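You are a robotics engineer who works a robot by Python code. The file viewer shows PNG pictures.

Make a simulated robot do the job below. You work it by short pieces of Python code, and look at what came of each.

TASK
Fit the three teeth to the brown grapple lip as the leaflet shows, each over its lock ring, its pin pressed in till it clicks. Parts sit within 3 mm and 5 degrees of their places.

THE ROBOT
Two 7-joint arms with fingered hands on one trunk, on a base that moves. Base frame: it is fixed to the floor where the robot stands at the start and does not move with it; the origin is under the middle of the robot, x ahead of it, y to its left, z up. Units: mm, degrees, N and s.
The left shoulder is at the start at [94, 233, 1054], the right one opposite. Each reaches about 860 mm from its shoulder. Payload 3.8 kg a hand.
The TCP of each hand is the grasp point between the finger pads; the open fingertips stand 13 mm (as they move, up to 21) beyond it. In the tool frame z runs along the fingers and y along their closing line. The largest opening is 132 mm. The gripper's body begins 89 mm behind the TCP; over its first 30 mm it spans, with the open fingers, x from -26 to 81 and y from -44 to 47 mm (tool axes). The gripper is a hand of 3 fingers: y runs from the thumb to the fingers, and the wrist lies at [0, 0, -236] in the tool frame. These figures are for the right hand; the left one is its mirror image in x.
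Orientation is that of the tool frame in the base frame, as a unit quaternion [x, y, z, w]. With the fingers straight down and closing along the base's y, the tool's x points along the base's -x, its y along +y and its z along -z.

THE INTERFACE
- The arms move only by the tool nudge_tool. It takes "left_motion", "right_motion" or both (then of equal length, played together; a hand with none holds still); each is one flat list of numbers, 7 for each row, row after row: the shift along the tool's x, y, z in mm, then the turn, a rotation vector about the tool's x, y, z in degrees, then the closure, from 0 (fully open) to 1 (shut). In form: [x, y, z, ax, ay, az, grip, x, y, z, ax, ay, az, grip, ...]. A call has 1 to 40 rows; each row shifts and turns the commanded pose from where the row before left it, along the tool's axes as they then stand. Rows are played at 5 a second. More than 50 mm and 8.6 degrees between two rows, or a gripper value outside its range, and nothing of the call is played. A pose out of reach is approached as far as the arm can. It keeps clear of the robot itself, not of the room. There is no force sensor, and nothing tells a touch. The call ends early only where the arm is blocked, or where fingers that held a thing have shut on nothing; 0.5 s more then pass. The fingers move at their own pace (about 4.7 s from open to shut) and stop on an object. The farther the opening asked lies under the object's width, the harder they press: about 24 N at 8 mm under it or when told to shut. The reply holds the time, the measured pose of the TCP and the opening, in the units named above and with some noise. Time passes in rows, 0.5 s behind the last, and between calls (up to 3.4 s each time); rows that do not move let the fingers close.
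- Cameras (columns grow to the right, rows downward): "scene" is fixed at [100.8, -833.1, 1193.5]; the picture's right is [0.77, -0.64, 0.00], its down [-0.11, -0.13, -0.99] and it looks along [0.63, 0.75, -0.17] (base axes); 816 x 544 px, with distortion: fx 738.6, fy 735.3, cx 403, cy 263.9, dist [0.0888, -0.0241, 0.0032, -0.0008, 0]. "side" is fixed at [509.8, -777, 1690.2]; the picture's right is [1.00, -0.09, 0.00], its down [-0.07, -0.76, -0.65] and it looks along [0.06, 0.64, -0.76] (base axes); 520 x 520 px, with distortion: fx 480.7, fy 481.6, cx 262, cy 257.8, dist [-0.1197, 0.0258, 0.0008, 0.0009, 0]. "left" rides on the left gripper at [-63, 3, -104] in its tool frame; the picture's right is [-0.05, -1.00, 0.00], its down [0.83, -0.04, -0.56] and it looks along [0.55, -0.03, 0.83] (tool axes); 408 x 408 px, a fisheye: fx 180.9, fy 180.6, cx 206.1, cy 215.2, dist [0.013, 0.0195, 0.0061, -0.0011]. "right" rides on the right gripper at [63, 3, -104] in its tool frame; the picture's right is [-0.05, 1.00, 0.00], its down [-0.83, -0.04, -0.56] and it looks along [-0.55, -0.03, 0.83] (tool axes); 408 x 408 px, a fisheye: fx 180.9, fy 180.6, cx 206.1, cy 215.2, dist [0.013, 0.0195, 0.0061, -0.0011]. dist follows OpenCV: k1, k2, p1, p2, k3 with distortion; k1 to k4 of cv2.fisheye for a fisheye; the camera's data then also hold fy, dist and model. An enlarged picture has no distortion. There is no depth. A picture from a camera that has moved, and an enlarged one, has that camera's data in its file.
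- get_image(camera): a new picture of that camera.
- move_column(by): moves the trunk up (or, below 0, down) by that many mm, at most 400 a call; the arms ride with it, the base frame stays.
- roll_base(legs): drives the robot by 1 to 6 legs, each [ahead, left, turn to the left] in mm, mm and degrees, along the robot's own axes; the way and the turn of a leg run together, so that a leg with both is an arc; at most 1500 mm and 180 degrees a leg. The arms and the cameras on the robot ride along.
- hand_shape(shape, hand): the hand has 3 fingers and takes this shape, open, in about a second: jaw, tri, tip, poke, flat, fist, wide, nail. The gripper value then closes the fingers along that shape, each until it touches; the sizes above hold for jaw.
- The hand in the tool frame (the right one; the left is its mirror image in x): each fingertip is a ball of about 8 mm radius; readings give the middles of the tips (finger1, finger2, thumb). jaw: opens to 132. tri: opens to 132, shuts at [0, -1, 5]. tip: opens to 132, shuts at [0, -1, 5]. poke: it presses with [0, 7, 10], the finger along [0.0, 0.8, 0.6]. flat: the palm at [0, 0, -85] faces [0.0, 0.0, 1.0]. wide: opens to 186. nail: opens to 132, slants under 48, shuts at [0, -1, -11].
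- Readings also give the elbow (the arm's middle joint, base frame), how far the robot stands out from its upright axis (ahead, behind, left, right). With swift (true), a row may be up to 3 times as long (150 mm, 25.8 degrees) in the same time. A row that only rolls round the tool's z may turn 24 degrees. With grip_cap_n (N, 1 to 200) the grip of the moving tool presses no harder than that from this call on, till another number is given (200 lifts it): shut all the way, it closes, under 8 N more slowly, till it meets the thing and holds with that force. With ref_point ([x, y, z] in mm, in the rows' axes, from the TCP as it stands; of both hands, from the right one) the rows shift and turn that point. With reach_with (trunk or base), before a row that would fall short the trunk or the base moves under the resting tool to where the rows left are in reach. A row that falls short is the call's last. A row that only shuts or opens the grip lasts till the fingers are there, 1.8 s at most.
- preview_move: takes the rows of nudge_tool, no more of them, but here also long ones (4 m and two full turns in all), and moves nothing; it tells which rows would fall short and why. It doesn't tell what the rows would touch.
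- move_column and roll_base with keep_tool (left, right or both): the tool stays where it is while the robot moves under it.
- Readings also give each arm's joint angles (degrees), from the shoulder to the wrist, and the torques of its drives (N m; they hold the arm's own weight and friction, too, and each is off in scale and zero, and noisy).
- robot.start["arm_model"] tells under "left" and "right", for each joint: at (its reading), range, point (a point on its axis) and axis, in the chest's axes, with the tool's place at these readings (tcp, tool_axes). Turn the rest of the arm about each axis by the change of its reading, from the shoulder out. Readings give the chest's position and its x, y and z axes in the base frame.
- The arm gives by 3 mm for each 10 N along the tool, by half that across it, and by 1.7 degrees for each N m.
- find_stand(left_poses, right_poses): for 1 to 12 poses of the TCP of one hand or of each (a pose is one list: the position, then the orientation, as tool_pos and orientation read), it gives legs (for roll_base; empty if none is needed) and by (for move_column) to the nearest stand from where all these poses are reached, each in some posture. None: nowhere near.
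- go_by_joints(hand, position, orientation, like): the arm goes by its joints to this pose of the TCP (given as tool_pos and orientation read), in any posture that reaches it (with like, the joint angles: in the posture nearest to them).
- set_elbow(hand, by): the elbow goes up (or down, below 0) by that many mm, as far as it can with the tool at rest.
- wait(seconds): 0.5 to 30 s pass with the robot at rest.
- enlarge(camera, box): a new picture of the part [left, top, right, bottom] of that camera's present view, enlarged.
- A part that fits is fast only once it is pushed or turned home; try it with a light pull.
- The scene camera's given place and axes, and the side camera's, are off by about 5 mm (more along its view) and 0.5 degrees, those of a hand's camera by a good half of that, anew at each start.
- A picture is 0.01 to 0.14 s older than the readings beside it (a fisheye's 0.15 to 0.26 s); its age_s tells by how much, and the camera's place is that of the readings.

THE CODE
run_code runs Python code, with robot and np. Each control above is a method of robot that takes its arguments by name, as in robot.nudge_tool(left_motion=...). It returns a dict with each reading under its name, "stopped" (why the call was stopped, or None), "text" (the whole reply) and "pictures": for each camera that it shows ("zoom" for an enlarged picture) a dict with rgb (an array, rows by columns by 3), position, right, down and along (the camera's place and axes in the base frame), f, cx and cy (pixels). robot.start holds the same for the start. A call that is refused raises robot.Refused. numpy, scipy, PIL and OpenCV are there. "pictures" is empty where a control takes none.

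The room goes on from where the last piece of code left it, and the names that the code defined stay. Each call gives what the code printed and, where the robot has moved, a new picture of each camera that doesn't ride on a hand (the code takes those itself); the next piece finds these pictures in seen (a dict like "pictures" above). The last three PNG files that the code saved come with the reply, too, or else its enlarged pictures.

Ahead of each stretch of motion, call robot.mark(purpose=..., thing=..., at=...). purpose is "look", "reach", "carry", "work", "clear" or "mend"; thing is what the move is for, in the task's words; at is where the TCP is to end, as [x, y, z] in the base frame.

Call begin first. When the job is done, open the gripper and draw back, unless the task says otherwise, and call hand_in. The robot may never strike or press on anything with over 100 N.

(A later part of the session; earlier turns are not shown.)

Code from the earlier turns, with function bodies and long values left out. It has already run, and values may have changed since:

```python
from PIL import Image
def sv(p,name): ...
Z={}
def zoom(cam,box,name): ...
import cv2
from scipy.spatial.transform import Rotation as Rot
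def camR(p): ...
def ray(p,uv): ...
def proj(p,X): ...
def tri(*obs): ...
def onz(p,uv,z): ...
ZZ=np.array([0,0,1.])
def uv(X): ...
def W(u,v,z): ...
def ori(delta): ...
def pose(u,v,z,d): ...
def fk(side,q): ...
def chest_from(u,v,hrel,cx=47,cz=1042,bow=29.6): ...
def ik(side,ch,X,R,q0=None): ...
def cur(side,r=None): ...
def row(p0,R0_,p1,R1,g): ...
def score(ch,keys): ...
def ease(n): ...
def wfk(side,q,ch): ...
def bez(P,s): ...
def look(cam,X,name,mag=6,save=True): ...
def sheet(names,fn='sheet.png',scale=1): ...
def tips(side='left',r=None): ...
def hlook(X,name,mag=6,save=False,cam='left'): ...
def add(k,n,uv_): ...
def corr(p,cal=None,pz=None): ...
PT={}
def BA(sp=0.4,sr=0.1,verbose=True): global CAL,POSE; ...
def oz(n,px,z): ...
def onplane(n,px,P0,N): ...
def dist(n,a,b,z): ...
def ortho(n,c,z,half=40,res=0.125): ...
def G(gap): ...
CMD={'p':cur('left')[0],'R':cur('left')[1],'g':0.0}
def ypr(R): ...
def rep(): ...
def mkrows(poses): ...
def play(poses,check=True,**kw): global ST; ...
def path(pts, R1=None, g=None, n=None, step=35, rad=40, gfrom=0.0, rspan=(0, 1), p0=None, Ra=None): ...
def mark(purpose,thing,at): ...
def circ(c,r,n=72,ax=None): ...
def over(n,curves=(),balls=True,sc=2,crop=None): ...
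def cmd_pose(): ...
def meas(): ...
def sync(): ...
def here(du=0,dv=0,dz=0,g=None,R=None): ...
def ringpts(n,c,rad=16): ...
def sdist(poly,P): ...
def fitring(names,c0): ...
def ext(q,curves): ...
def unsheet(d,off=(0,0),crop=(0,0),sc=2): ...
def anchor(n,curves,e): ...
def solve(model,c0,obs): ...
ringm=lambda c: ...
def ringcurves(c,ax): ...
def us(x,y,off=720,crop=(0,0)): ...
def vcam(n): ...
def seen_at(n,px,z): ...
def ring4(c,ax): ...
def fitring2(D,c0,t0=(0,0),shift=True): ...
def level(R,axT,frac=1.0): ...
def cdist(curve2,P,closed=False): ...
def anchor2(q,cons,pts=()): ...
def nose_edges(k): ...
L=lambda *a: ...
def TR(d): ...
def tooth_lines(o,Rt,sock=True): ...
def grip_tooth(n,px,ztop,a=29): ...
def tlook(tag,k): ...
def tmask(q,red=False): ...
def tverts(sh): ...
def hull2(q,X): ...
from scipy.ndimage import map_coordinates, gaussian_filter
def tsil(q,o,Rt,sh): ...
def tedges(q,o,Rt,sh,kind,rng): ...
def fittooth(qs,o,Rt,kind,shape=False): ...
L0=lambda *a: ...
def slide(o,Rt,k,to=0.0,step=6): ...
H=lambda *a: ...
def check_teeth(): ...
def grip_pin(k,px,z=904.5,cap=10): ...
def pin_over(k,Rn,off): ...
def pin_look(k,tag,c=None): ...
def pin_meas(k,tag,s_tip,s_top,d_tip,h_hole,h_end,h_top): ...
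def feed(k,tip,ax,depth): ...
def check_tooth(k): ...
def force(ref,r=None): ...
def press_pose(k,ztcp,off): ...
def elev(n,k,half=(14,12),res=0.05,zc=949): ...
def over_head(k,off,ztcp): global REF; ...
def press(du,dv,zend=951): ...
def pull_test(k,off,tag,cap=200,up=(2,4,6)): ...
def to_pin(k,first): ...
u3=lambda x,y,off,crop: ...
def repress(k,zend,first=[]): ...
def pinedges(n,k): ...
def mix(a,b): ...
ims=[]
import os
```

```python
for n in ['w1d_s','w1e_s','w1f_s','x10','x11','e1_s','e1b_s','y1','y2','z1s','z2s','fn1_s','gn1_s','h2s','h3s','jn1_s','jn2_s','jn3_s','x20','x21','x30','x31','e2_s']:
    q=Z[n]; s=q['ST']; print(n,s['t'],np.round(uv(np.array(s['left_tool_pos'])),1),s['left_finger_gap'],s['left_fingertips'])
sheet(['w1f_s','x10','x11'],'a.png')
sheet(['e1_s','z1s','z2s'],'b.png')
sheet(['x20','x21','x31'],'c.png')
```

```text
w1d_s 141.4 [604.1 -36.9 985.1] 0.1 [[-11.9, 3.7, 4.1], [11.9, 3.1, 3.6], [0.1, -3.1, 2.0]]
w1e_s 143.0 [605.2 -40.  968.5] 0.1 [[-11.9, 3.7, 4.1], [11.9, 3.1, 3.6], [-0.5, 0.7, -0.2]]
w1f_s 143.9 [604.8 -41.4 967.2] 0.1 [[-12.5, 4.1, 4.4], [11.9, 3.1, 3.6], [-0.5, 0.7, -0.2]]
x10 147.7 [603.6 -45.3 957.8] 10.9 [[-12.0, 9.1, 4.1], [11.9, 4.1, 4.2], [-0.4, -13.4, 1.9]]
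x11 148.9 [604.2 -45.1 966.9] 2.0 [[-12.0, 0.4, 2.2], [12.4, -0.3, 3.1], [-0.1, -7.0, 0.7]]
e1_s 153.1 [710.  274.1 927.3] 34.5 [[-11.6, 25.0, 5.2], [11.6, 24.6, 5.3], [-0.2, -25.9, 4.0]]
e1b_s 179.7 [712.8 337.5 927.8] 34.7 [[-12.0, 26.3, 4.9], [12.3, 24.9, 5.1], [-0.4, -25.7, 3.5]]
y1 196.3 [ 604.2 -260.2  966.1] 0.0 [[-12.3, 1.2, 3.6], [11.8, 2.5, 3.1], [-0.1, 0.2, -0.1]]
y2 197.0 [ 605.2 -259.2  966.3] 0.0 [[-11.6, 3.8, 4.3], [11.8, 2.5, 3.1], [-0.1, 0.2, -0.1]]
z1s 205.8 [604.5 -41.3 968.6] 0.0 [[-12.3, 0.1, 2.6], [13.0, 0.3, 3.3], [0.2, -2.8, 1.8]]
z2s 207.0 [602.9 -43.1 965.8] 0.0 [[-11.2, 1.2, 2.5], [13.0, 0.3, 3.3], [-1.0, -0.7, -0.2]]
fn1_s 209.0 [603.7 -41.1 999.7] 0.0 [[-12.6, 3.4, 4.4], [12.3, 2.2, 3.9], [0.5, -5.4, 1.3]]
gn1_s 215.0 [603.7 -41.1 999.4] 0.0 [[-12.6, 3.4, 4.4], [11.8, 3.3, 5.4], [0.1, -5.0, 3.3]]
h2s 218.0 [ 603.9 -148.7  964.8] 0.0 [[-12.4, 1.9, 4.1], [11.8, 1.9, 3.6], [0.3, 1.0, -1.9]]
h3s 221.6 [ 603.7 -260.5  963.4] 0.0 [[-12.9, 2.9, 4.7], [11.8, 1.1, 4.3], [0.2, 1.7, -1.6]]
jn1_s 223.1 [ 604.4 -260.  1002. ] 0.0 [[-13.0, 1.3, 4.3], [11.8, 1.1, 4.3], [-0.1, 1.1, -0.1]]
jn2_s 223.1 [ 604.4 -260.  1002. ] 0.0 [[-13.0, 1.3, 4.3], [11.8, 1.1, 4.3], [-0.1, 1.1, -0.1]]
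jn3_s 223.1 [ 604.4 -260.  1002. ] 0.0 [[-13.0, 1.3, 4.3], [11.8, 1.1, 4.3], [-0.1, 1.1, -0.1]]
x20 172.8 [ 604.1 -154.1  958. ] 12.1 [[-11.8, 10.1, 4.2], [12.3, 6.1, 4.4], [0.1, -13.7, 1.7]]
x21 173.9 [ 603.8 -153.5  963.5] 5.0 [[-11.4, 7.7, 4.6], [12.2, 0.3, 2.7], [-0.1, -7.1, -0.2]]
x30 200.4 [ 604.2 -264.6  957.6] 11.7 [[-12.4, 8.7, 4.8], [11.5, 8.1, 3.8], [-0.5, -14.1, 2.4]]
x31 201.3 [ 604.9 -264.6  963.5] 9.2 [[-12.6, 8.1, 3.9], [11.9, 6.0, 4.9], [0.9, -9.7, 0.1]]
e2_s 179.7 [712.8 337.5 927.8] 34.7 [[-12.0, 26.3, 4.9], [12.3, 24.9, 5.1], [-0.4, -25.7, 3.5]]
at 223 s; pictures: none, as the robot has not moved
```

View /workdir/runs/start0/a.png

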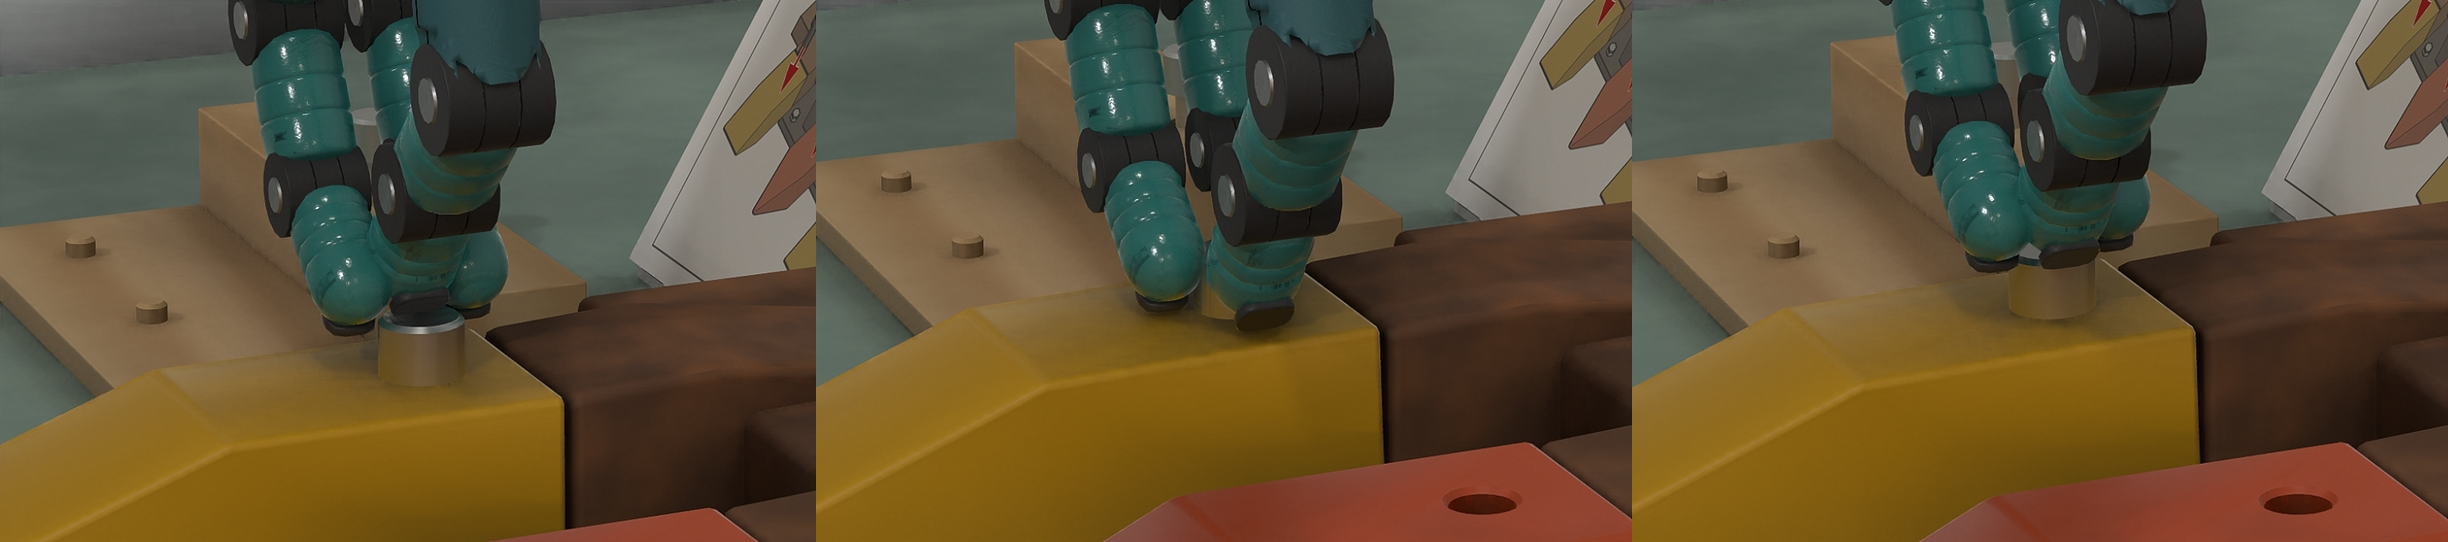

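View /workdir/runs/start0/b.png

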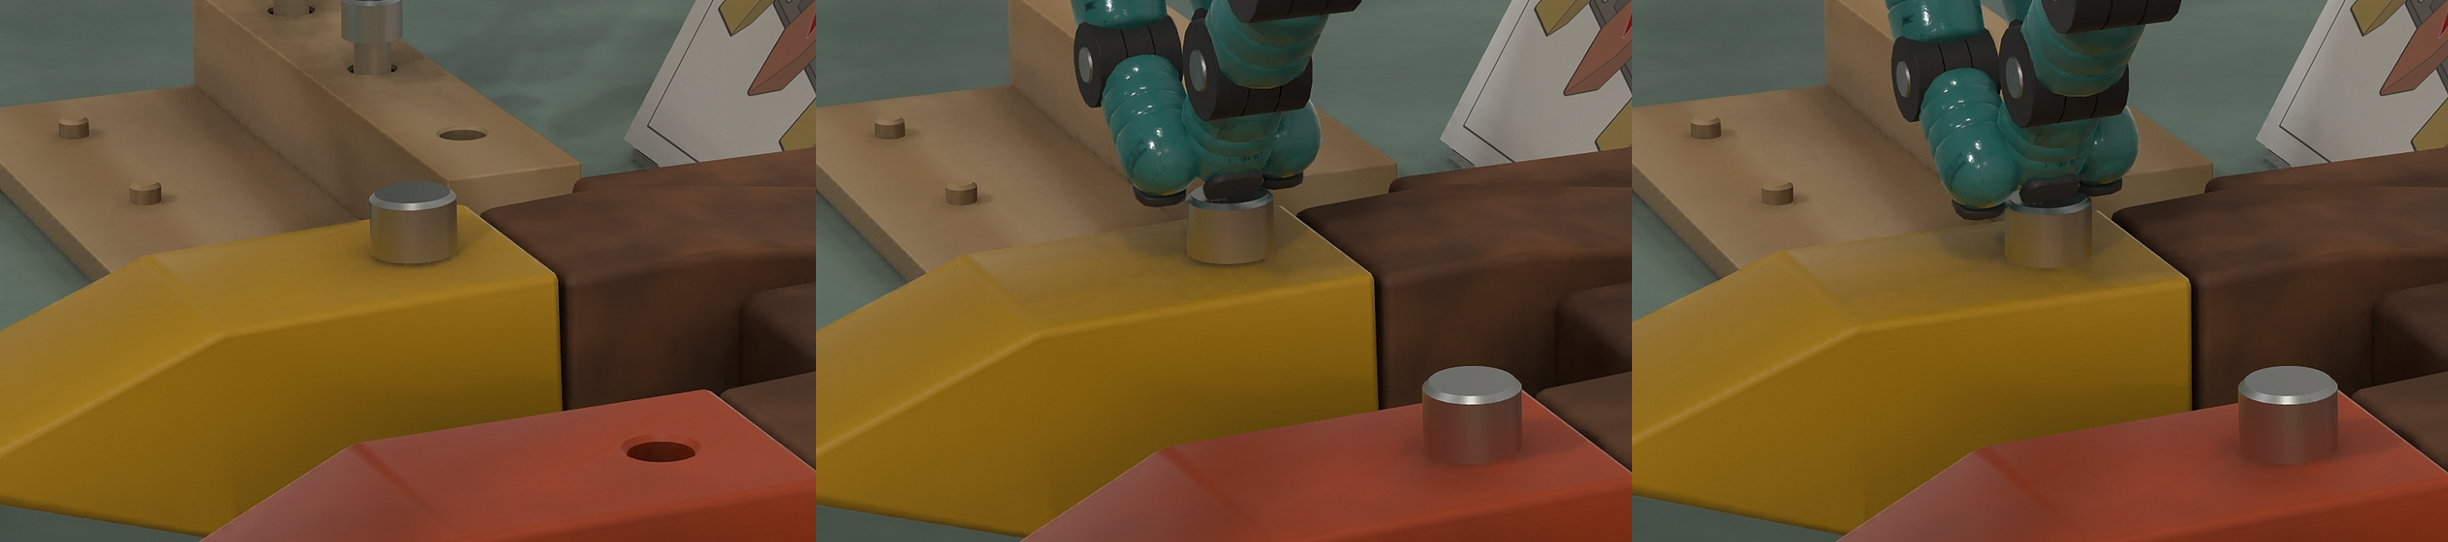

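View /workdir/runs/start0/c.png

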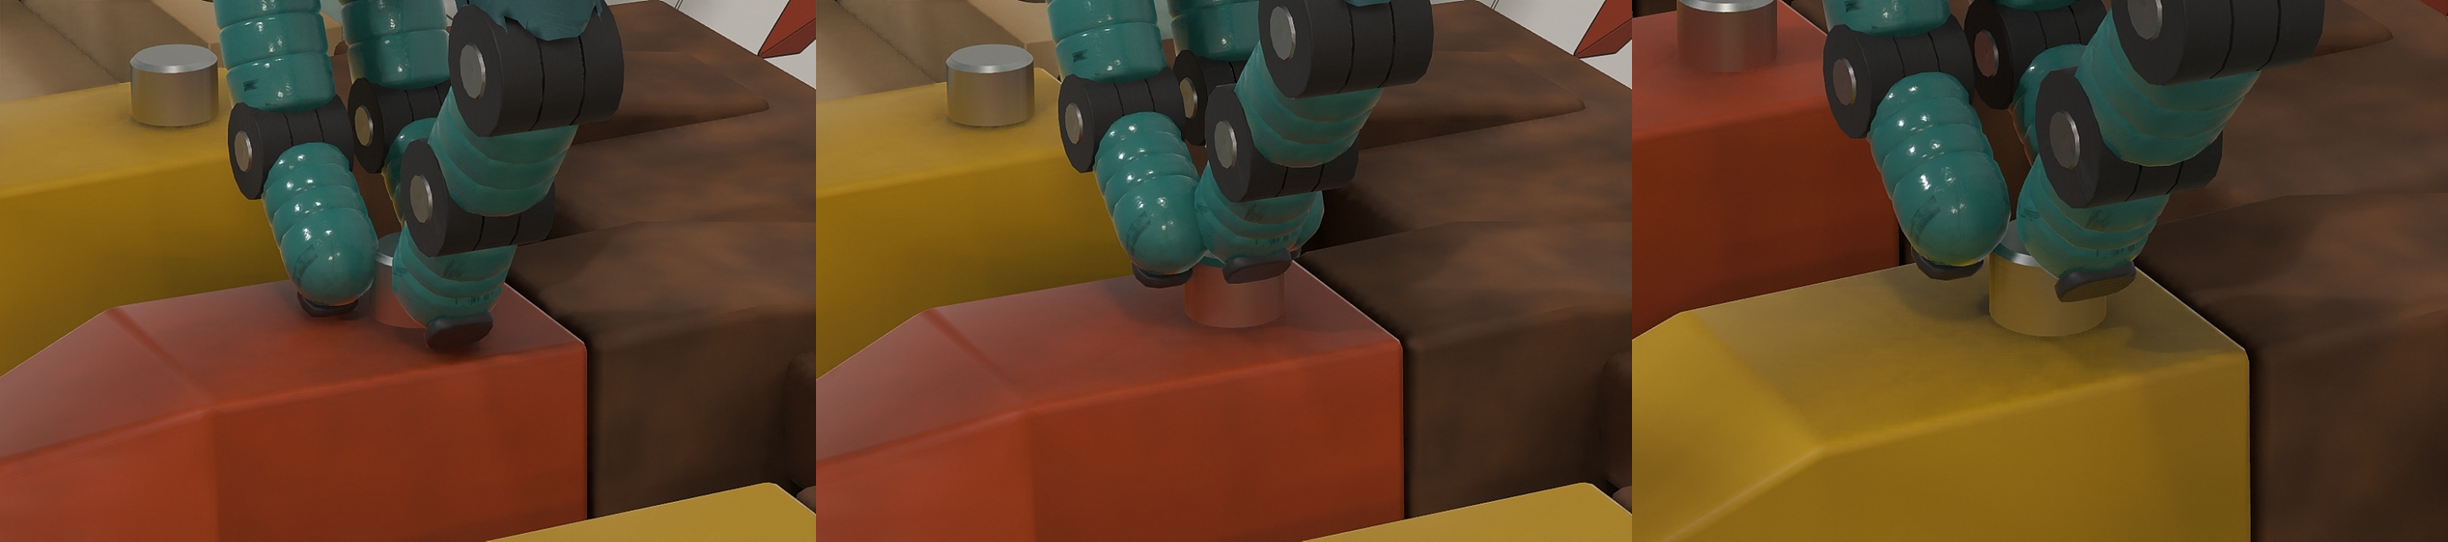

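```python
r1=np.hstack([elev(n,'n1',(13,11),0.05) for n in ['w1e_s','w1f_s','x11','e1_s']])
r2=np.hstack([elev(n,'n1',(13,11),0.05) for n in ['z1s','z2s','fn1_s','kkn1']])
Image.fromarray(np.vstack([r1,r2])).save('t1.png')
```

```text
at 223 s; pictures: none, as the robot has not moved
```

View /workdir/runs/start0/t1.png

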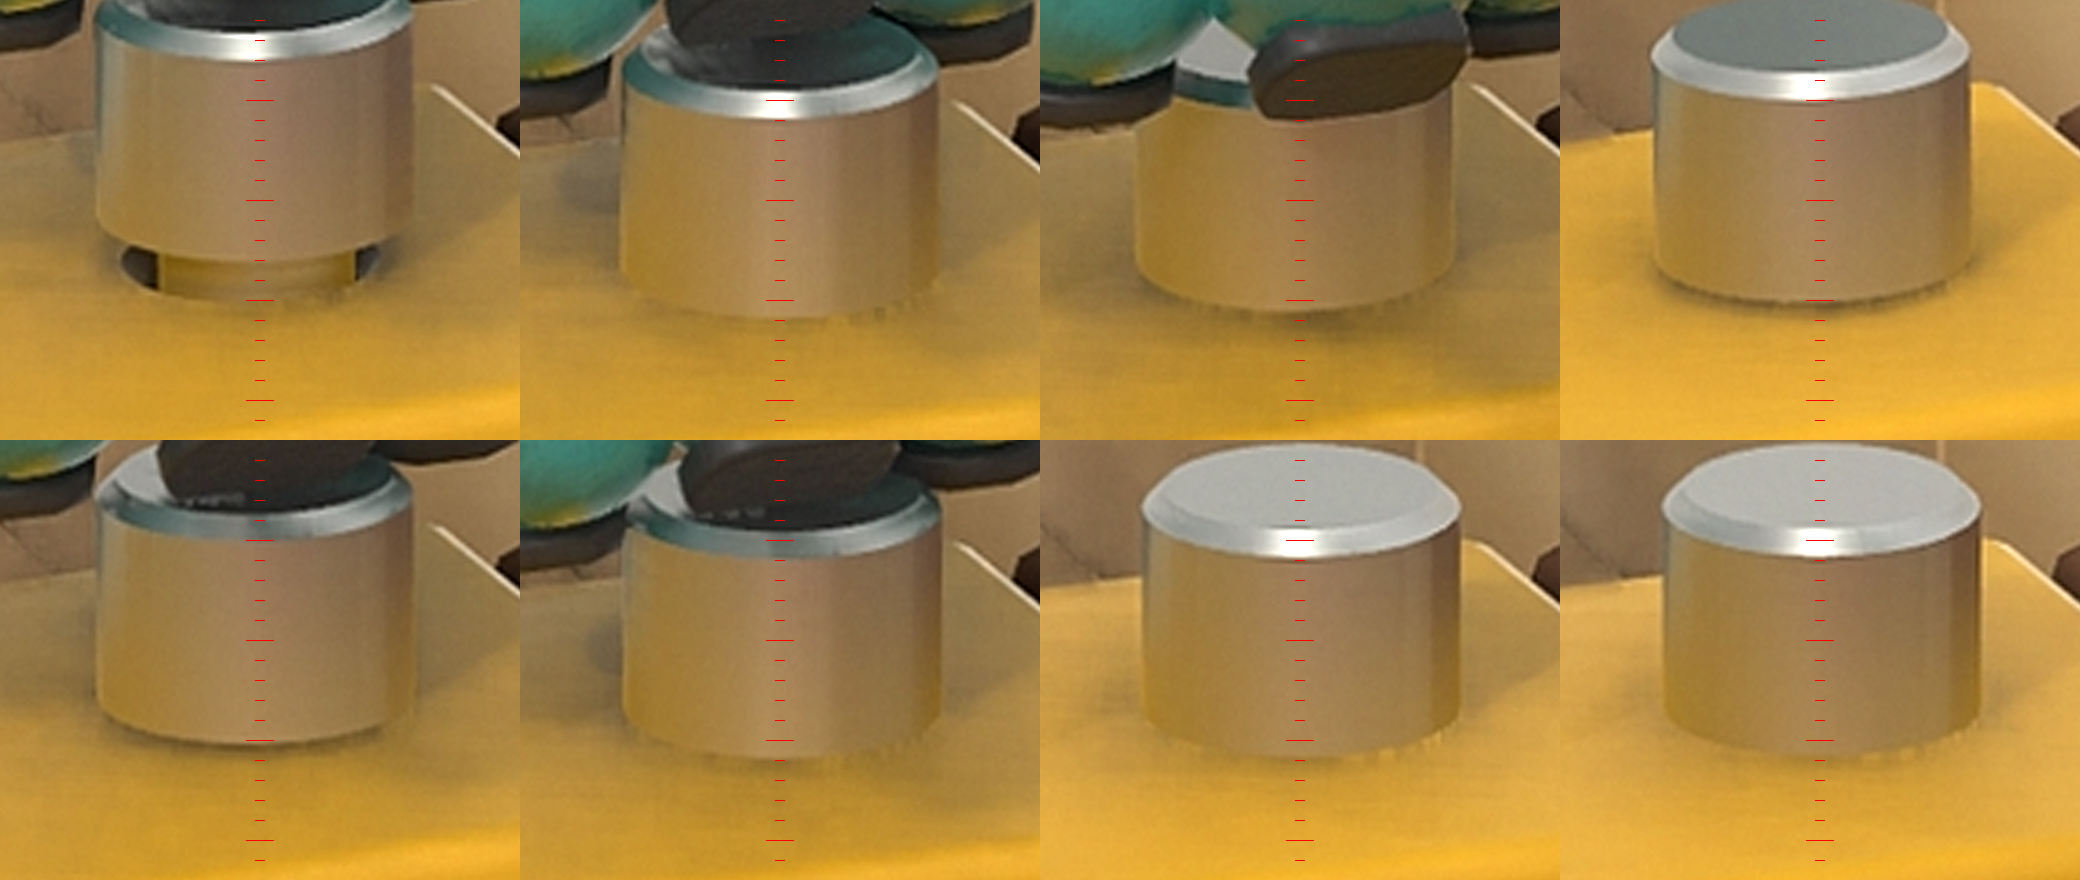

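```python
R1=Z['w1d_h']['ST']
for n in ['w1e_s','w1f_s','x10','x11','z1s','z2s','fn1_s']:
    print(n,np.round(force(R1,Z[n]['ST']),1))
r1=np.hstack([elev(n,'n2',(13,11),0.05) for n in ['w2d_s','e2_s','h2s','kkn2']])
r2=np.hstack([elev(n,'n3',(13,11),0.05) for n in ['y2','fn3_s','h3s','kkn3']])
Image.fromarray(np.vstack([r1,r2])).save('t2.png')
```

```text
w1e_s [ -1.5  -1.  -12.3]
w1f_s [ -2.1  -5.8 -27.7]
x10 [ 0.7 -1.9 -0.2]
x11 [-0.6  0.9  0.1]
z1s [-0.1  1.1 -7.4]
z2s [ -0.3  -1.6 -41.7]
fn1_s [ 0.2 -0.1  0.3]
at 223 s; pictures: none, as the robot has not moved
```

View /workdir/runs/start0/t2.png

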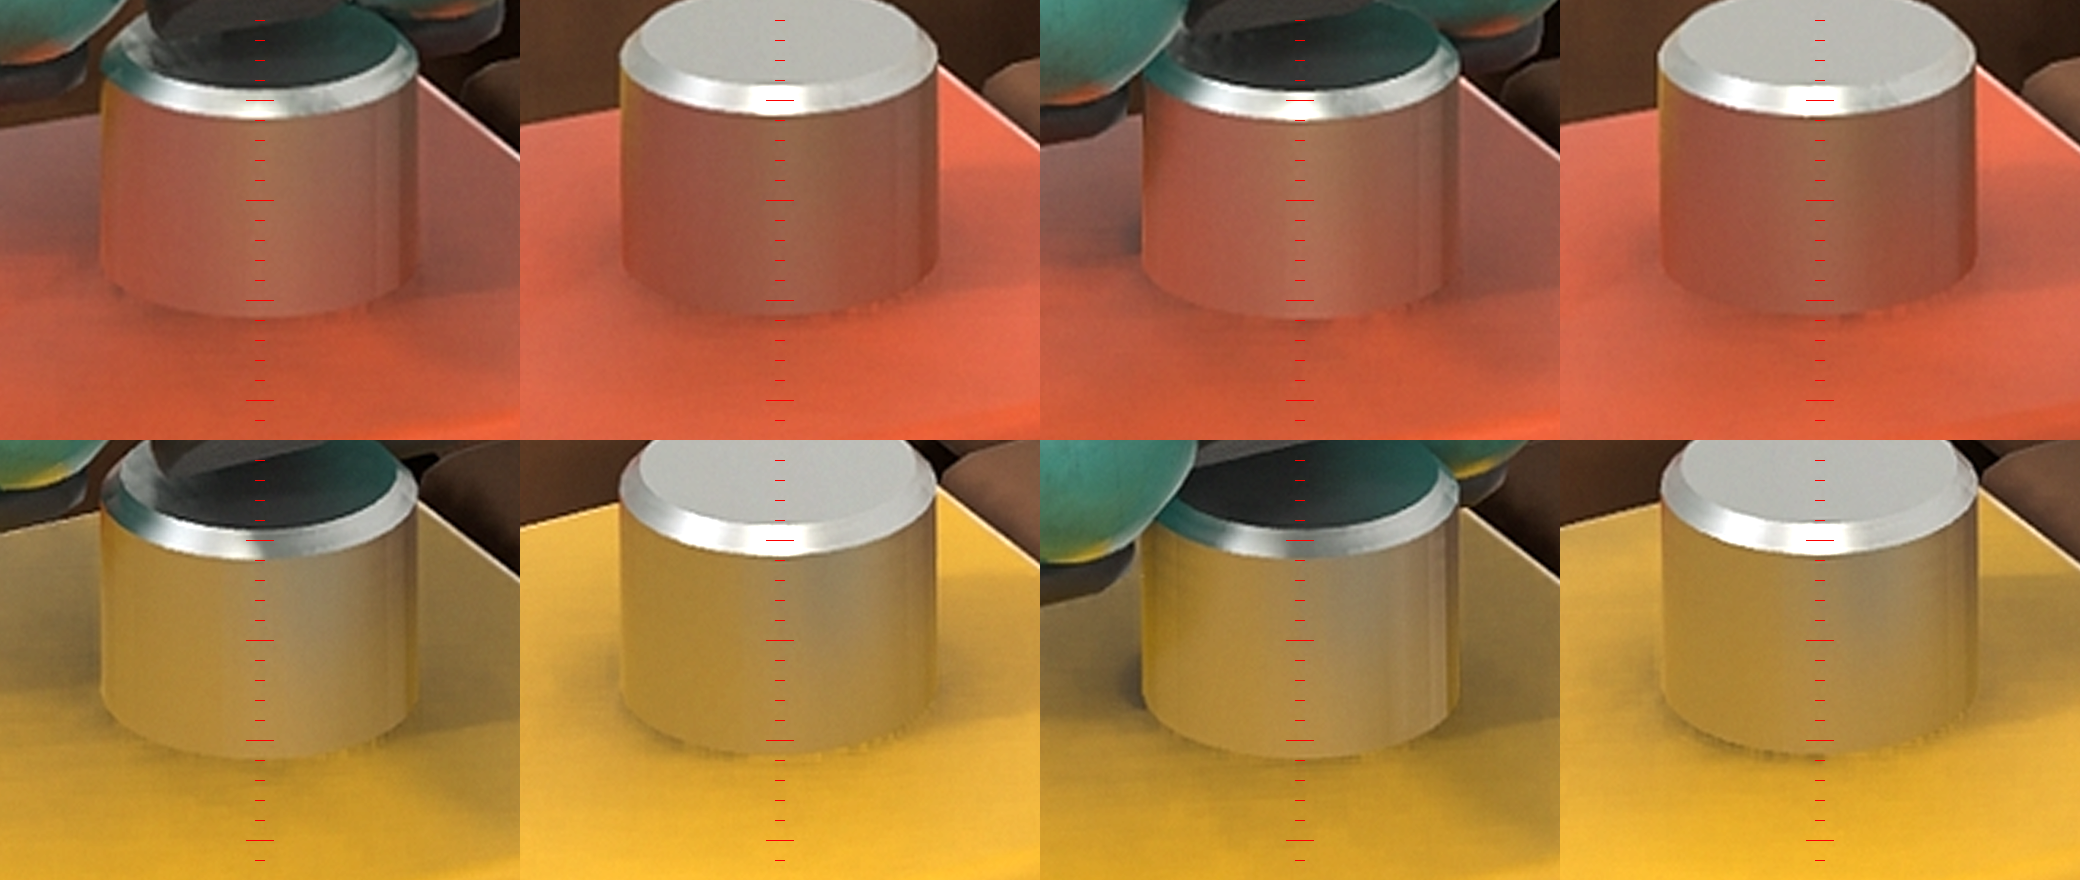

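```python
seenT=set()
for n,q in Z.items():
    s=q.get('ST') if isinstance(q,dict) else None
    if s and s['t'] not in seenT:
        seenT.add(s['t']); print(n,s['t'],np.round(uv(np.array(s['left_tool_pos'])),1),s['left_shape'],s['left_finger_gap'],s['left_fingertips'])
print({k:type(v) for k,v in robot.start.items()})
```

```text
l23 0.0 [ 421.   417.8 1071.5] jaw 132.1 [[-11.9, 74.3, 4.8], [11.6, 74.0, 4.6], [-0.5, -75.2, 4.0]]
c1_sl 1.8 [ 423.6  418.7 1168.8] jaw 132.1 [[-11.9, 74.3, 4.8], [11.6, 74.0, 4.6], [-0.5, -75.2, 4.0]]
c2_sl 7.4 [ 691.9  146.1 1171.8] jaw 132.1 [[-11.9, 74.3, 4.8], [11.6, 74.0, 4.6], [-0.5, -75.2, 4.0]]
h3_s 11.2 [669.4 206.3 904.2] jaw 29.6 [[-12.2, 22.8, 4.1], [11.8, 23.0, 4.7], [0.2, -23.8, 3.9]]
g3_s 12.7 [668.6 207.6 871.8] jaw 29.6 [[-12.2, 22.8, 4.1], [11.8, 23.0, 4.7], [0.2, -23.8, 3.9]]
g3b_s 14.5 [668.3 207.3 872.1] jaw 9.5 [[-12.5, 14.3, 5.1], [12.0, 11.1, 5.0], [0.7, -14.2, 4.4]]
l3_s 15.9 [667.5 207.3 914.5] jaw 6.7 [[-12.5, 9.5, 3.2], [11.5, 7.8, 3.8], [0.1, -7.6, 2.8]]
p1_s 18.9 [606.  -41.2 960.8] jaw 6.5 [[-12.5, 9.5, 3.2], [11.5, 7.8, 3.8], [0.1, -7.6, 2.8]]
p1b_s 19.6 [603.2 -42.9 958.3] jaw 6.5 [[-12.5, 9.5, 3.2], [11.5, 7.8, 3.8], [0.1, -7.6, 2.8]]
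p1c_s 20.4 [603.6 -45.  952. ] jaw 6.6 [[-12.0, 11.2, 5.1], [11.5, 7.8, 3.8], [-0.2, -7.7, 2.5]]
p1d_s 21.4 [603.5 -44.9 952.3] jaw 29.2 [[-12.3, 23.2, 4.8], [11.9, 22.8, 4.3], [0.6, -23.9, 5.2]]
g2_s 24.9 [671.2 273.9 873.1] jaw 31.6 [[-12.5, 23.9, 5.2], [11.9, 22.8, 4.3], [0.4, -24.4, 3.7]]
g2b_s 28.4 [664.5 278.1 871.7] jaw 0.0 [[-12.0, 4.6, 4.1], [11.9, 5.9, 4.9], [-0.6, -5.0, 3.0]]
m2_h 30.5 [637.2 233.4 885.7] jaw 31.1 [[-11.8, 24.4, 5.9], [12.4, 24.1, 4.8], [0.3, -25.5, 3.7]]
m3_h 33.3 [637.6 231.2 872.4] jaw 11.1 [[-11.9, 13.4, 5.0], [11.7, 12.2, 4.9], [-0.2, -14.0, 4.0]]
l2_s 34.7 [635.7 231.6 913.1] jaw 6.7 [[-12.5, 10.0, 3.8], [12.0, 9.1, 4.0], [0.2, -10.2, 3.0]]
p3_s 39.5 [ 605.1 -261.   958.8] jaw 6.7 [[-12.3, 9.8, 4.4], [12.0, 9.1, 4.0], [0.2, -10.2, 3.0]]
p3b_s 40.4 [ 604.9 -260.1  952.4] jaw 6.7 [[-12.3, 9.8, 4.4], [12.0, 9.1, 4.0], [0.2, -10.2, 3.0]]
p3c_s 42.1 [ 603.6 -258.5  956.1] jaw 32.3 [[-12.1, 23.7, 4.2], [11.9, 23.8, 4.4], [0.2, -25.1, 4.0]]
r1_h 48.6 [662.3 335.3 887.6] jaw 32.0 [[-12.1, 23.7, 4.2], [11.9, 23.8, 4.4], [0.2, -25.1, 4.0]]
r1b_h 51.2 [665.  335.8 872.4] jaw 11.5 [[-12.2, 13.8, 4.5], [11.3, 11.8, 4.9], [0.7, -13.8, 3.2]]
l1_s 52.7 [662.4 336.2 914.5] jaw 7.5 [[-12.5, 7.7, 3.3], [12.2, 7.7, 4.3], [-0.4, -9.2, 3.1]]
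p2_s 57.5 [ 602.4 -157.8  954.8] jaw 7.5 [[-12.5, 7.7, 3.3], [12.2, 7.7, 4.3], [-0.4, -9.2, 3.1]]
p2b_s 58.2 [ 605.9 -158.2  951.3] jaw 7.5 [[-12.5, 7.7, 3.3], [12.2, 7.7, 4.3], [-0.4, -9.2, 3.1]]
p2c_s 60.5 [ 604.  -157.5  959. ] jaw 33.8 [[-11.9, 28.1, 5.7], [11.8, 24.0, 4.2], [0.3, -24.8, 3.9]]
tB_h 66.8 [643.3 459.8 912.8] jaw 68.6 [[-12.3, 43.6, 5.3], [11.5, 42.1, 4.8], [-0.9, -43.5, 4.1]]
tB2_h 69.6 [643.3 461.  877.3] jaw 43.9 [[-12.0, 30.2, 5.5], [12.0, 31.4, 5.3], [-0.2, -28.7, 3.0]]
tB3_h 70.8 [642.5 461.5 906.2] jaw 43.4 [[-12.0, 30.2, 5.5], [12.3, 29.9, 5.0], [-0.4, -29.0, 4.0]]
i1_s 75.7 [521.6 -44.3 929.7] jaw 43.6 [[-12.0, 30.2, 5.5], [12.3, 29.9, 5.0], [-0.4, -29.0, 4.0]]
i1b_s 78.8 [571.3 -44.2 933.9] jaw 43.1 [[-12.0, 30.2, 5.5], [12.3, 29.9, 5.0], [-0.4, -29.0, 4.0]]
i1c_s 80.2 [575.9 -43.7 933. ] jaw 43.1 [[-12.0, 30.2, 5.5], [12.3, 29.9, 5.0], [-0.4, -29.0, 4.0]]
i1d_s 81.6 [577.1 -45.2 931.9] jaw 68.6 [[-12.1, 41.9, 5.5], [11.0, 43.9, 5.1], [-0.2, -44.0, 4.0]]
tA_h 86.1 [495.8 443.5 913.7] jaw 69.1 [[-12.1, 41.9, 5.5], [11.0, 43.9, 5.1], [-0.2, -44.0, 4.0]]
k_s 223.1 [ 604.4 -260.  1002. ] jaw 0.0 [[-13.0, 1.3, 4.3], [11.8, 1.1, 4.3], [-0.1, 1.1, -0.1]]
i3_s 95.4 [ 518.5 -264.3  930.7] jaw 43.3 [[-11.9, 30.4, 5.5], [11.8, 30.2, 4.5], [-0.1, -28.2, 3.3]]
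i3b_s 98.0 [ 574.3 -263.6  930.9] jaw 43.3 [[-13.0, 29.3, 4.8], [12.3, 29.3, 5.4], [0.2, -30.1, 4.4]]
tR_h 109.0 [893.2 508.1 912.2] jaw 64.7 [[-12.0, 40.6, 4.8], [13.0, 40.3, 5.3], [0.2, -40.6, 4.2]]
i2_s 120.1 [ 521.9 -151.1  931.6] jaw 42.9 [[-12.8, 29.9, 5.4], [11.2, 30.2, 4.8], [0.6, -29.0, 3.7]]
i2b_s 122.6 [ 577.6 -154.5  931.3] jaw 42.9 [[-12.8, 29.9, 5.4], [11.2, 30.2, 4.8], [0.6, -29.0, 3.7]]
pin3_h 128.1 [712.9 209.1 926.1] jaw 34.9 [[-11.3, 25.1, 5.3], [12.5, 24.9, 5.0], [0.0, -25.5, 4.4]]
q3_h 131.1 [711.6 208.8 905.9] jaw 8.4 [[-12.8, 10.6, 5.6], [11.4, 10.4, 4.7], [0.5, -13.1, 2.3]]
u3_s 132.8 [712.1 209.7 966.9] jaw 8.0 [[-12.0, 9.7, 5.0], [12.4, 9.5, 5.3], [-0.3, -11.6, 2.9]]
w1_s 135.8 [ 605.7  -47.9 1000.6] jaw 8.0 [[-12.0, 9.7, 5.0], [12.4, 9.5, 5.3], [-0.3, -11.6, 2.9]]
w1b_s 137.7 [602.2 -46.5 975.7] jaw 8.6 [[-12.1, 9.6, 4.1], [12.4, 9.5, 5.3], [-0.3, -11.6, 2.9]]
w1c_s 138.8 [603.9 -48.2 963.8] jaw 10.1 [[-12.1, 9.6, 4.1], [12.3, 9.2, 3.4], [-0.3, -11.6, 2.9]]
w1d_s 141.4 [604.1 -36.9 985.1] jaw 0.1 [[-11.9, 3.7, 4.1], [11.9, 3.1, 3.6], [0.1, -3.1, 2.0]]
w1e_s 143.0 [605.2 -40.  968.5] jaw 0.1 [[-11.9, 3.7, 4.1], [11.9, 3.1, 3.6], [-0.5, 0.7, -0.2]]
w1f_s 143.9 [604.8 -41.4 967.2] jaw 0.1 [[-12.5, 4.1, 4.4], [11.9, 3.1, 3.6], [-0.5, 0.7, -0.2]]
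x10 147.7 [603.6 -45.3 957.8] jaw 10.9 [[-12.0, 9.1, 4.1], [11.9, 4.1, 4.2], [-0.4, -13.4, 1.9]]
x11 148.9 [604.2 -45.1 966.9] jaw 2.0 [[-12.0, 0.4, 2.2], [12.4, -0.3, 3.1], [-0.1, -7.0, 0.7]]
pin2_h 153.1 [710.  274.1 927.3] jaw 34.5 [[-11.6, 25.0, 5.2], [11.6, 24.6, 5.3], [-0.2, -25.9, 4.0]]
w2_s 161.5 [ 604.9 -157.8 1000.5] jaw 6.7 [[-12.3, 11.7, 4.6], [11.6, 11.5, 5.5], [-0.3, -10.4, 4.2]]
w2b_s 163.9 [ 604.6 -159.3  967. ] jaw 7.1 [[-12.9, 9.8, 4.0], [11.5, 10.8, 5.0], [0.6, -10.7, 2.8]]
w2c_s 166.8 [ 605.7 -150.3  990.5] jaw 0.0 [[-12.0, 4.0, 4.9], [11.3, 4.3, 3.6], [-0.4, -4.0, 3.0]]
w2d_s 168.8 [ 605.  -149.5  965.6] jaw 0.0 [[-12.1, 3.2, 4.2], [11.9, 2.4, 2.9], [-0.1, 0.7, -0.9]]
x20 172.8 [ 604.1 -154.1  958. ] jaw 12.1 [[-11.8, 10.1, 4.2], [12.3, 6.1, 4.4], [0.1, -13.7, 1.7]]
x21 173.9 [ 603.8 -153.5  963.5] jaw 5.0 [[-11.4, 7.7, 4.6], [12.2, 0.3, 2.7], [-0.1, -7.1, -0.2]]
pin1_h 179.7 [712.8 337.5 927.8] jaw 34.7 [[-12.0, 26.3, 4.9], [12.3, 24.9, 5.1], [-0.4, -25.7, 3.5]]
w3_s 189.4 [ 603.2 -265.  1003.6] jaw 6.0 [[-11.8, 12.4, 3.4], [12.2, 10.9, 5.7], [-0.1, -10.4, 3.5]]
w3b_s 191.8 [ 604.2 -267.9  963.3] jaw 8.0 [[-11.8, 12.4, 3.4], [12.4, 10.4, 4.2], [-0.9, -9.7, 2.8]]
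w3c_s 194.6 [ 603.2 -260.3  986.7] jaw 0.0 [[-12.0, 2.7, 4.8], [12.6, 5.2, 4.3], [0.1, -4.2, 3.4]]
y1 196.3 [ 604.2 -260.2  966.1] jaw 0.0 [[-12.3, 1.2, 3.6], [11.8, 2.5, 3.1], [-0.1, 0.2, -0.1]]
y2 197.0 [ 605.2 -259.2  966.3] jaw 0.0 [[-11.6, 3.8, 4.3], [11.8, 2.5, 3.1], [-0.1, 0.2, -0.1]]
x30 200.4 [ 604.2 -264.6  957.6] jaw 11.7 [[-12.4, 8.7, 4.8], [11.5, 8.1, 3.8], [-0.5, -14.1, 2.4]]
x31 201.3 [ 604.9 -264.6  963.5] jaw 9.2 [[-12.6, 8.1, 3.9], [11.9, 6.0, 4.9], [0.9, -9.7, 0.1]]
z1s 205.8 [604.5 -41.3 968.6] jaw 0.0 [[-12.3, 0.1, 2.6], [13.0, 0.3, 3.3], [0.2, -2.8, 1.8]]
z2s 207.0 [602.9 -43.1 965.8] jaw 0.0 [[-11.2, 1.2, 2.5], [13.0, 0.3, 3.3], [-1.0, -0.7, -0.2]]
fn1_s 209.0 [603.7 -41.1 999.7] jaw 0.0 [[-12.6, 3.4, 4.4], [12.3, 2.2, 3.9], [0.5, -5.4, 1.3]]
gn1_s 215.0 [603.7 -41.1 999.4] jaw 0.0 [[-12.6, 3.4, 4.4], [11.8, 3.3, 5.4], [0.1, -5.0, 3.3]]
h2s 218.0 [ 603.9 -148.7  964.8] jaw 0.0 [[-12.4, 1.9, 4.1], [11.8, 1.9, 3.6], [0.3, 1.0, -1.9]]
h3s 221.6 [ 603.7 -260.5  963.4] jaw 0.0 [[-12.9, 2.9, 4.7], [11.8, 1.1, 4.3], [0.2, 1.7, -1.6]]
{'stopped': <class 'NoneType'>, 'text': <class 'str'>, 't': <class 'float'>, 'left_tool_pos': <class 'list'>, 'left_orientation': <class 'list'>, 'left_finger_gap': <class 'float'>, 'left_shape': <class 'str'>, 'left_fingertips': <class 'list'>, 'left_joint angles': <class 'list'>, 'left_joint torques': <class 'list'>, 'left_elbow': <class 'list'>, 'right_tool_pos': <class 'list'>, 'right_orientation': <class 'list'>, 'right_finger_gap': <class 'float'>, 'right_shape': <class 'str'>, 'right_fingertips': <class 'list'>, 'right_joint angles': <class 'list'>, 'right_joint torques': <class 'list'>, 'right_elbow': <class 'list'>, 'trunk travel left (down, up)': <class 'list'>, 'robot x, y, heading': <class 'list'>, 'stands out': <class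 'list'>, 'chest position': <class 'list'>, 'chest axes': <class 'list'>, 'pictures': <class 'dict'>, 'arm_model': <class 'dict'>}
at 223 s; pictures: none, as the robot has not moved
```

```python
t=uv(PT['n1'])
mark('reach','pin',(t[0],t[1],975))
ST=robot.hand_shape(shape='nail',hand='left'); CMD['g']=0.0; rep()
print(ST['text'][:600])
c=uv(CMD['p'])
ps=path([(t[0],t[1]+1,1000),(t[0],t[1]+1,977)],ori(0),G(28),n=16,rad=22)
play(ps)
look('scene',PT['n1']+35*ZZ,'na_s',save=False); look('side',PT['n1']+35*ZZ,'na_d',save=False); hlook(PT['n1']+25*ZZ,'na_h',2.5)
sheet(['na_s','na_d','na_h'],'a.png')
```

```text
t 224.2 stop None tcp [ 605.23 -259.65 1002.4 ] ypr [-0.12 -0.13 -0.1 ] | meas-cmd [ 0.41  1.08 -0.6 ] gap 131.9 [[-12.0, 72.1, 7.4], [12.1, 71.9, 7.5], [0.5, -73.3, 5.4]] q [116.  28. -75.  88. -78.  90.  19.] el [ 673.   33. 1232.]
t: 224.2
left_tool_pos: [501.9, -426.4, 1002.4]
left_orientation: [0.15, 0.989, -0.001, 0.001]
left_finger_gap: 131.9
left_shape: nail
left_fingertips: [[-12.0, 72.1, 7.4], [12.1, 71.9, 7.5], [0.5, -73.3, 5.4]]
left_joint angles: [116.5, 28.2, -75.1, 87.7, -78.3, 90.5, 19.3]
left_joint torques: [15.05, 6.4, 6.17, -1.1, 0.06, -0.11, 0.03]
left_elbow: [652.3, -166.9, 1231.9]
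right_tool_pos: [102.7, -573.4, 1166.2]
right_orientation: [0.775, 0.632, 0.003, -0.002]
right_finger_gap: 131.8
right_shape: jaw
right_fingertips: [[12.0, 73.7, 4.8], [-11.9, 73.8, 4.7], [0.0, -75.1, 4.3]]
right_joint angle
t 228.6 stop None tcp [604.23 -39.48 978.2 ] ypr [-0.12 -0.02 -0.11] | meas-cmd [-0.99  1.91  1.2 ] gap 29.7 [[-11.5, 22.4, -11.1], [13.0, 22.4, -11.2], [0.3, -24.0, -12.6]] q [105.  65. -72. 132. -78.  87.  25.] el [ 701.  240. 1226.]
at 229 s; pictures: scene, side, a.png
```

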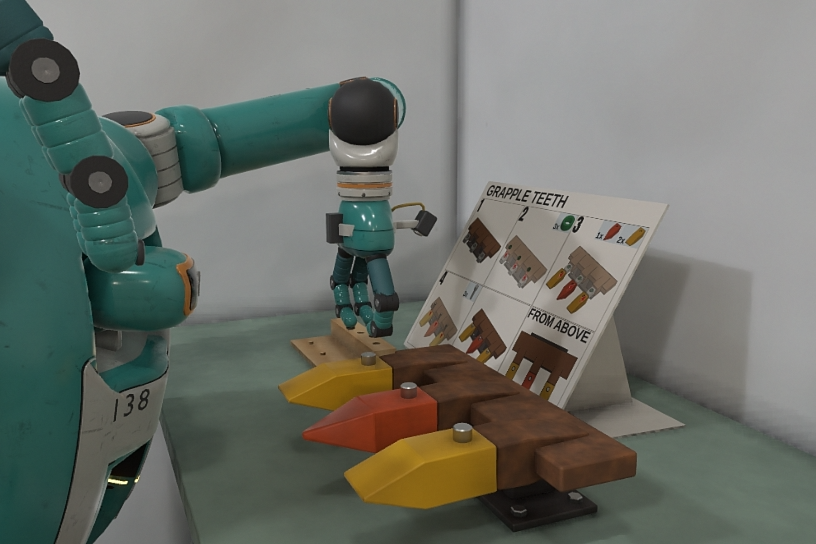

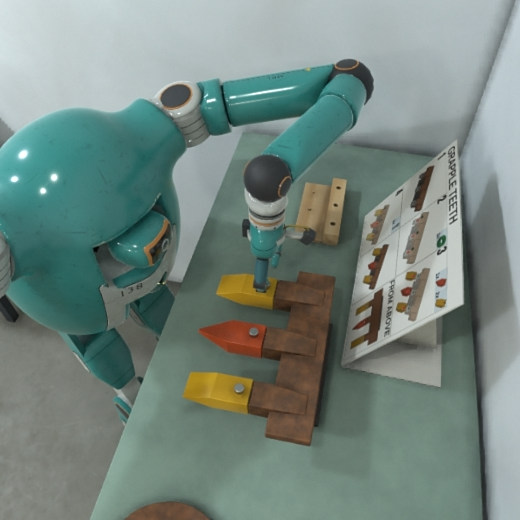

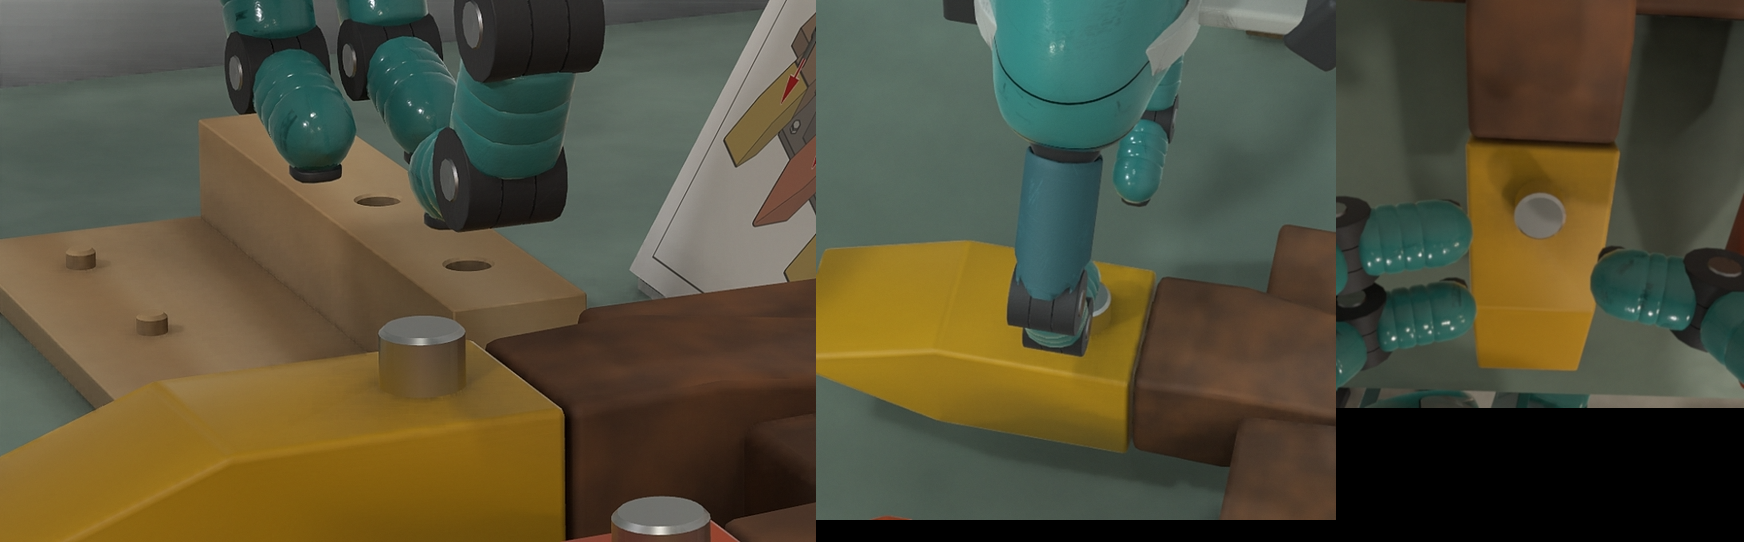

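```python
p,R=cur('left'); tips=[p+R.apply(x) for x in ST['left_fingertips']]
hlook(tips[2],'na_t',6); hlook((tips[0]+tips[1])/2,'na_f',6)
def ball(q,c,r):
    d=c-q['position']; d/=np.linalg.norm(d); a=np.cross(d,ZZ); a/=np.linalg.norm(a); b=np.cross(d,a)
    return np.array([c+r*(a*np.cos(x)+b*np.sin(x)) for x in np.linspace(0,2*np.pi,30)])
ims=[]
for n in ['na_s','na_t','na_f']:
    q=corr(n); ims.append(over(n,[ball(q,c,8) for c in tips]+[circ(PT['n1']*[1,1,0]+955.2*ZZ,7,24)],False))
sheet(ims,'a.png')
```

```text
at 229 s; pictures: none, as the robot has not moved
```

View /workdir/runs/start0/a.png

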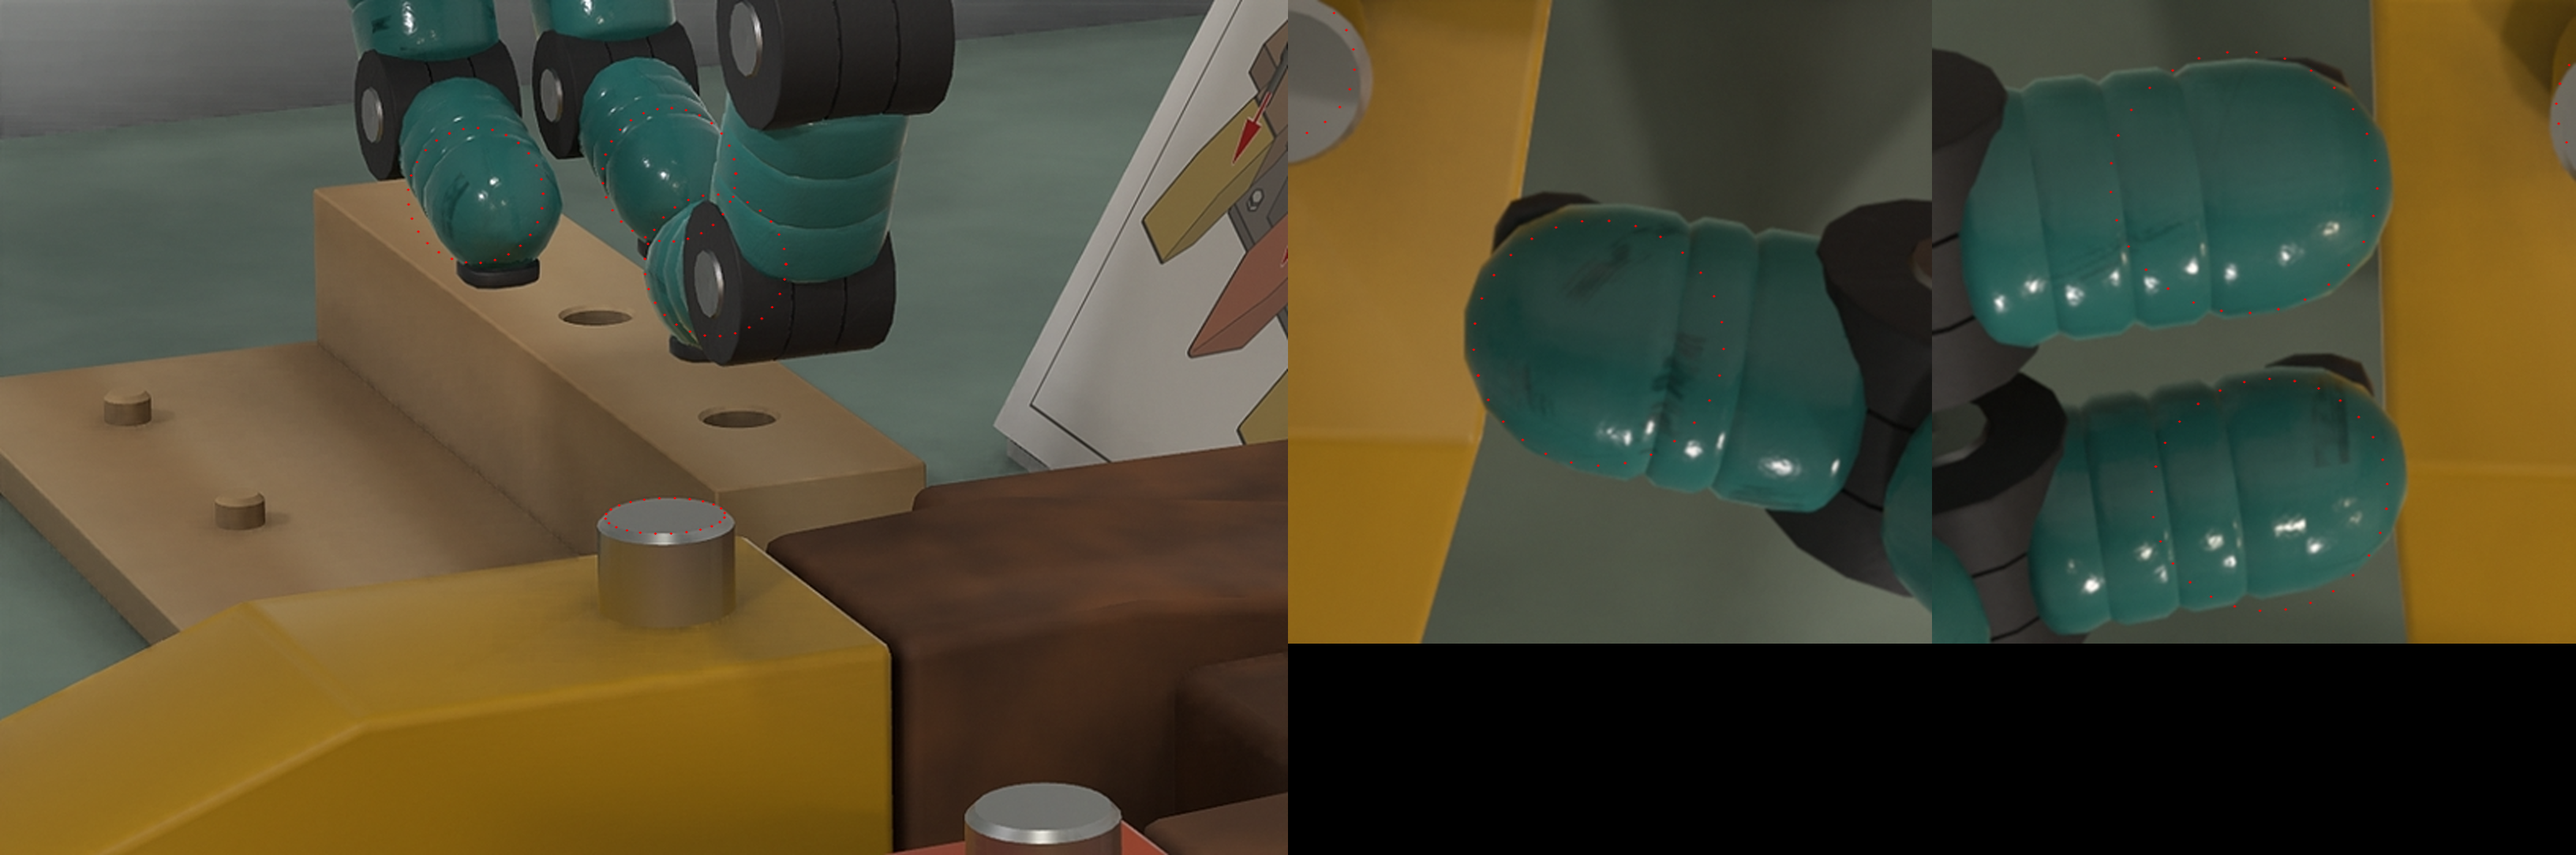

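```python
def tips(h,s):
    R=Rot.from_quat(s[h+'_orientation']); return [np.array(s[h+'_tool_pos'])+R.apply(x) for x in s[h+'_fingertips']]
mark('reach','pin',(605.2,-45.5,942))
play(path([(605.2,-45.5,962),(605.2,-45.5,942)],ori(0),G(24),n=5,rad=10))
REF=ST
def nlook(tag,k='n1',dz=15):
    look('scene',PT[k]+(dz+10)*ZZ,tag+'_s',save=False); hlook(PT[k]+dz*ZZ,tag+'_h',4)
    sheet([over(tag+'_s',[],False,crop=(200,130,650,480)),over(tag+'_h',[],False)],'a.png')
nlook('nb')
```

```text
t 230.0 stop None tcp [604.64 -45.21 943.9 ] ypr [-0.01 -0.13 -0.1 ] | meas-cmd [-0.56  0.29  1.9 ] gap 23.2 [[-11.9, 19.0, -11.1], [11.9, 20.3, -10.8], [0.1, -21.6, -11.7]] q [103.  63. -76. 132. -84.  84.  26.] el [ 708.  232. 1208.]
at 230 s; pictures: scene, side, a.png
```

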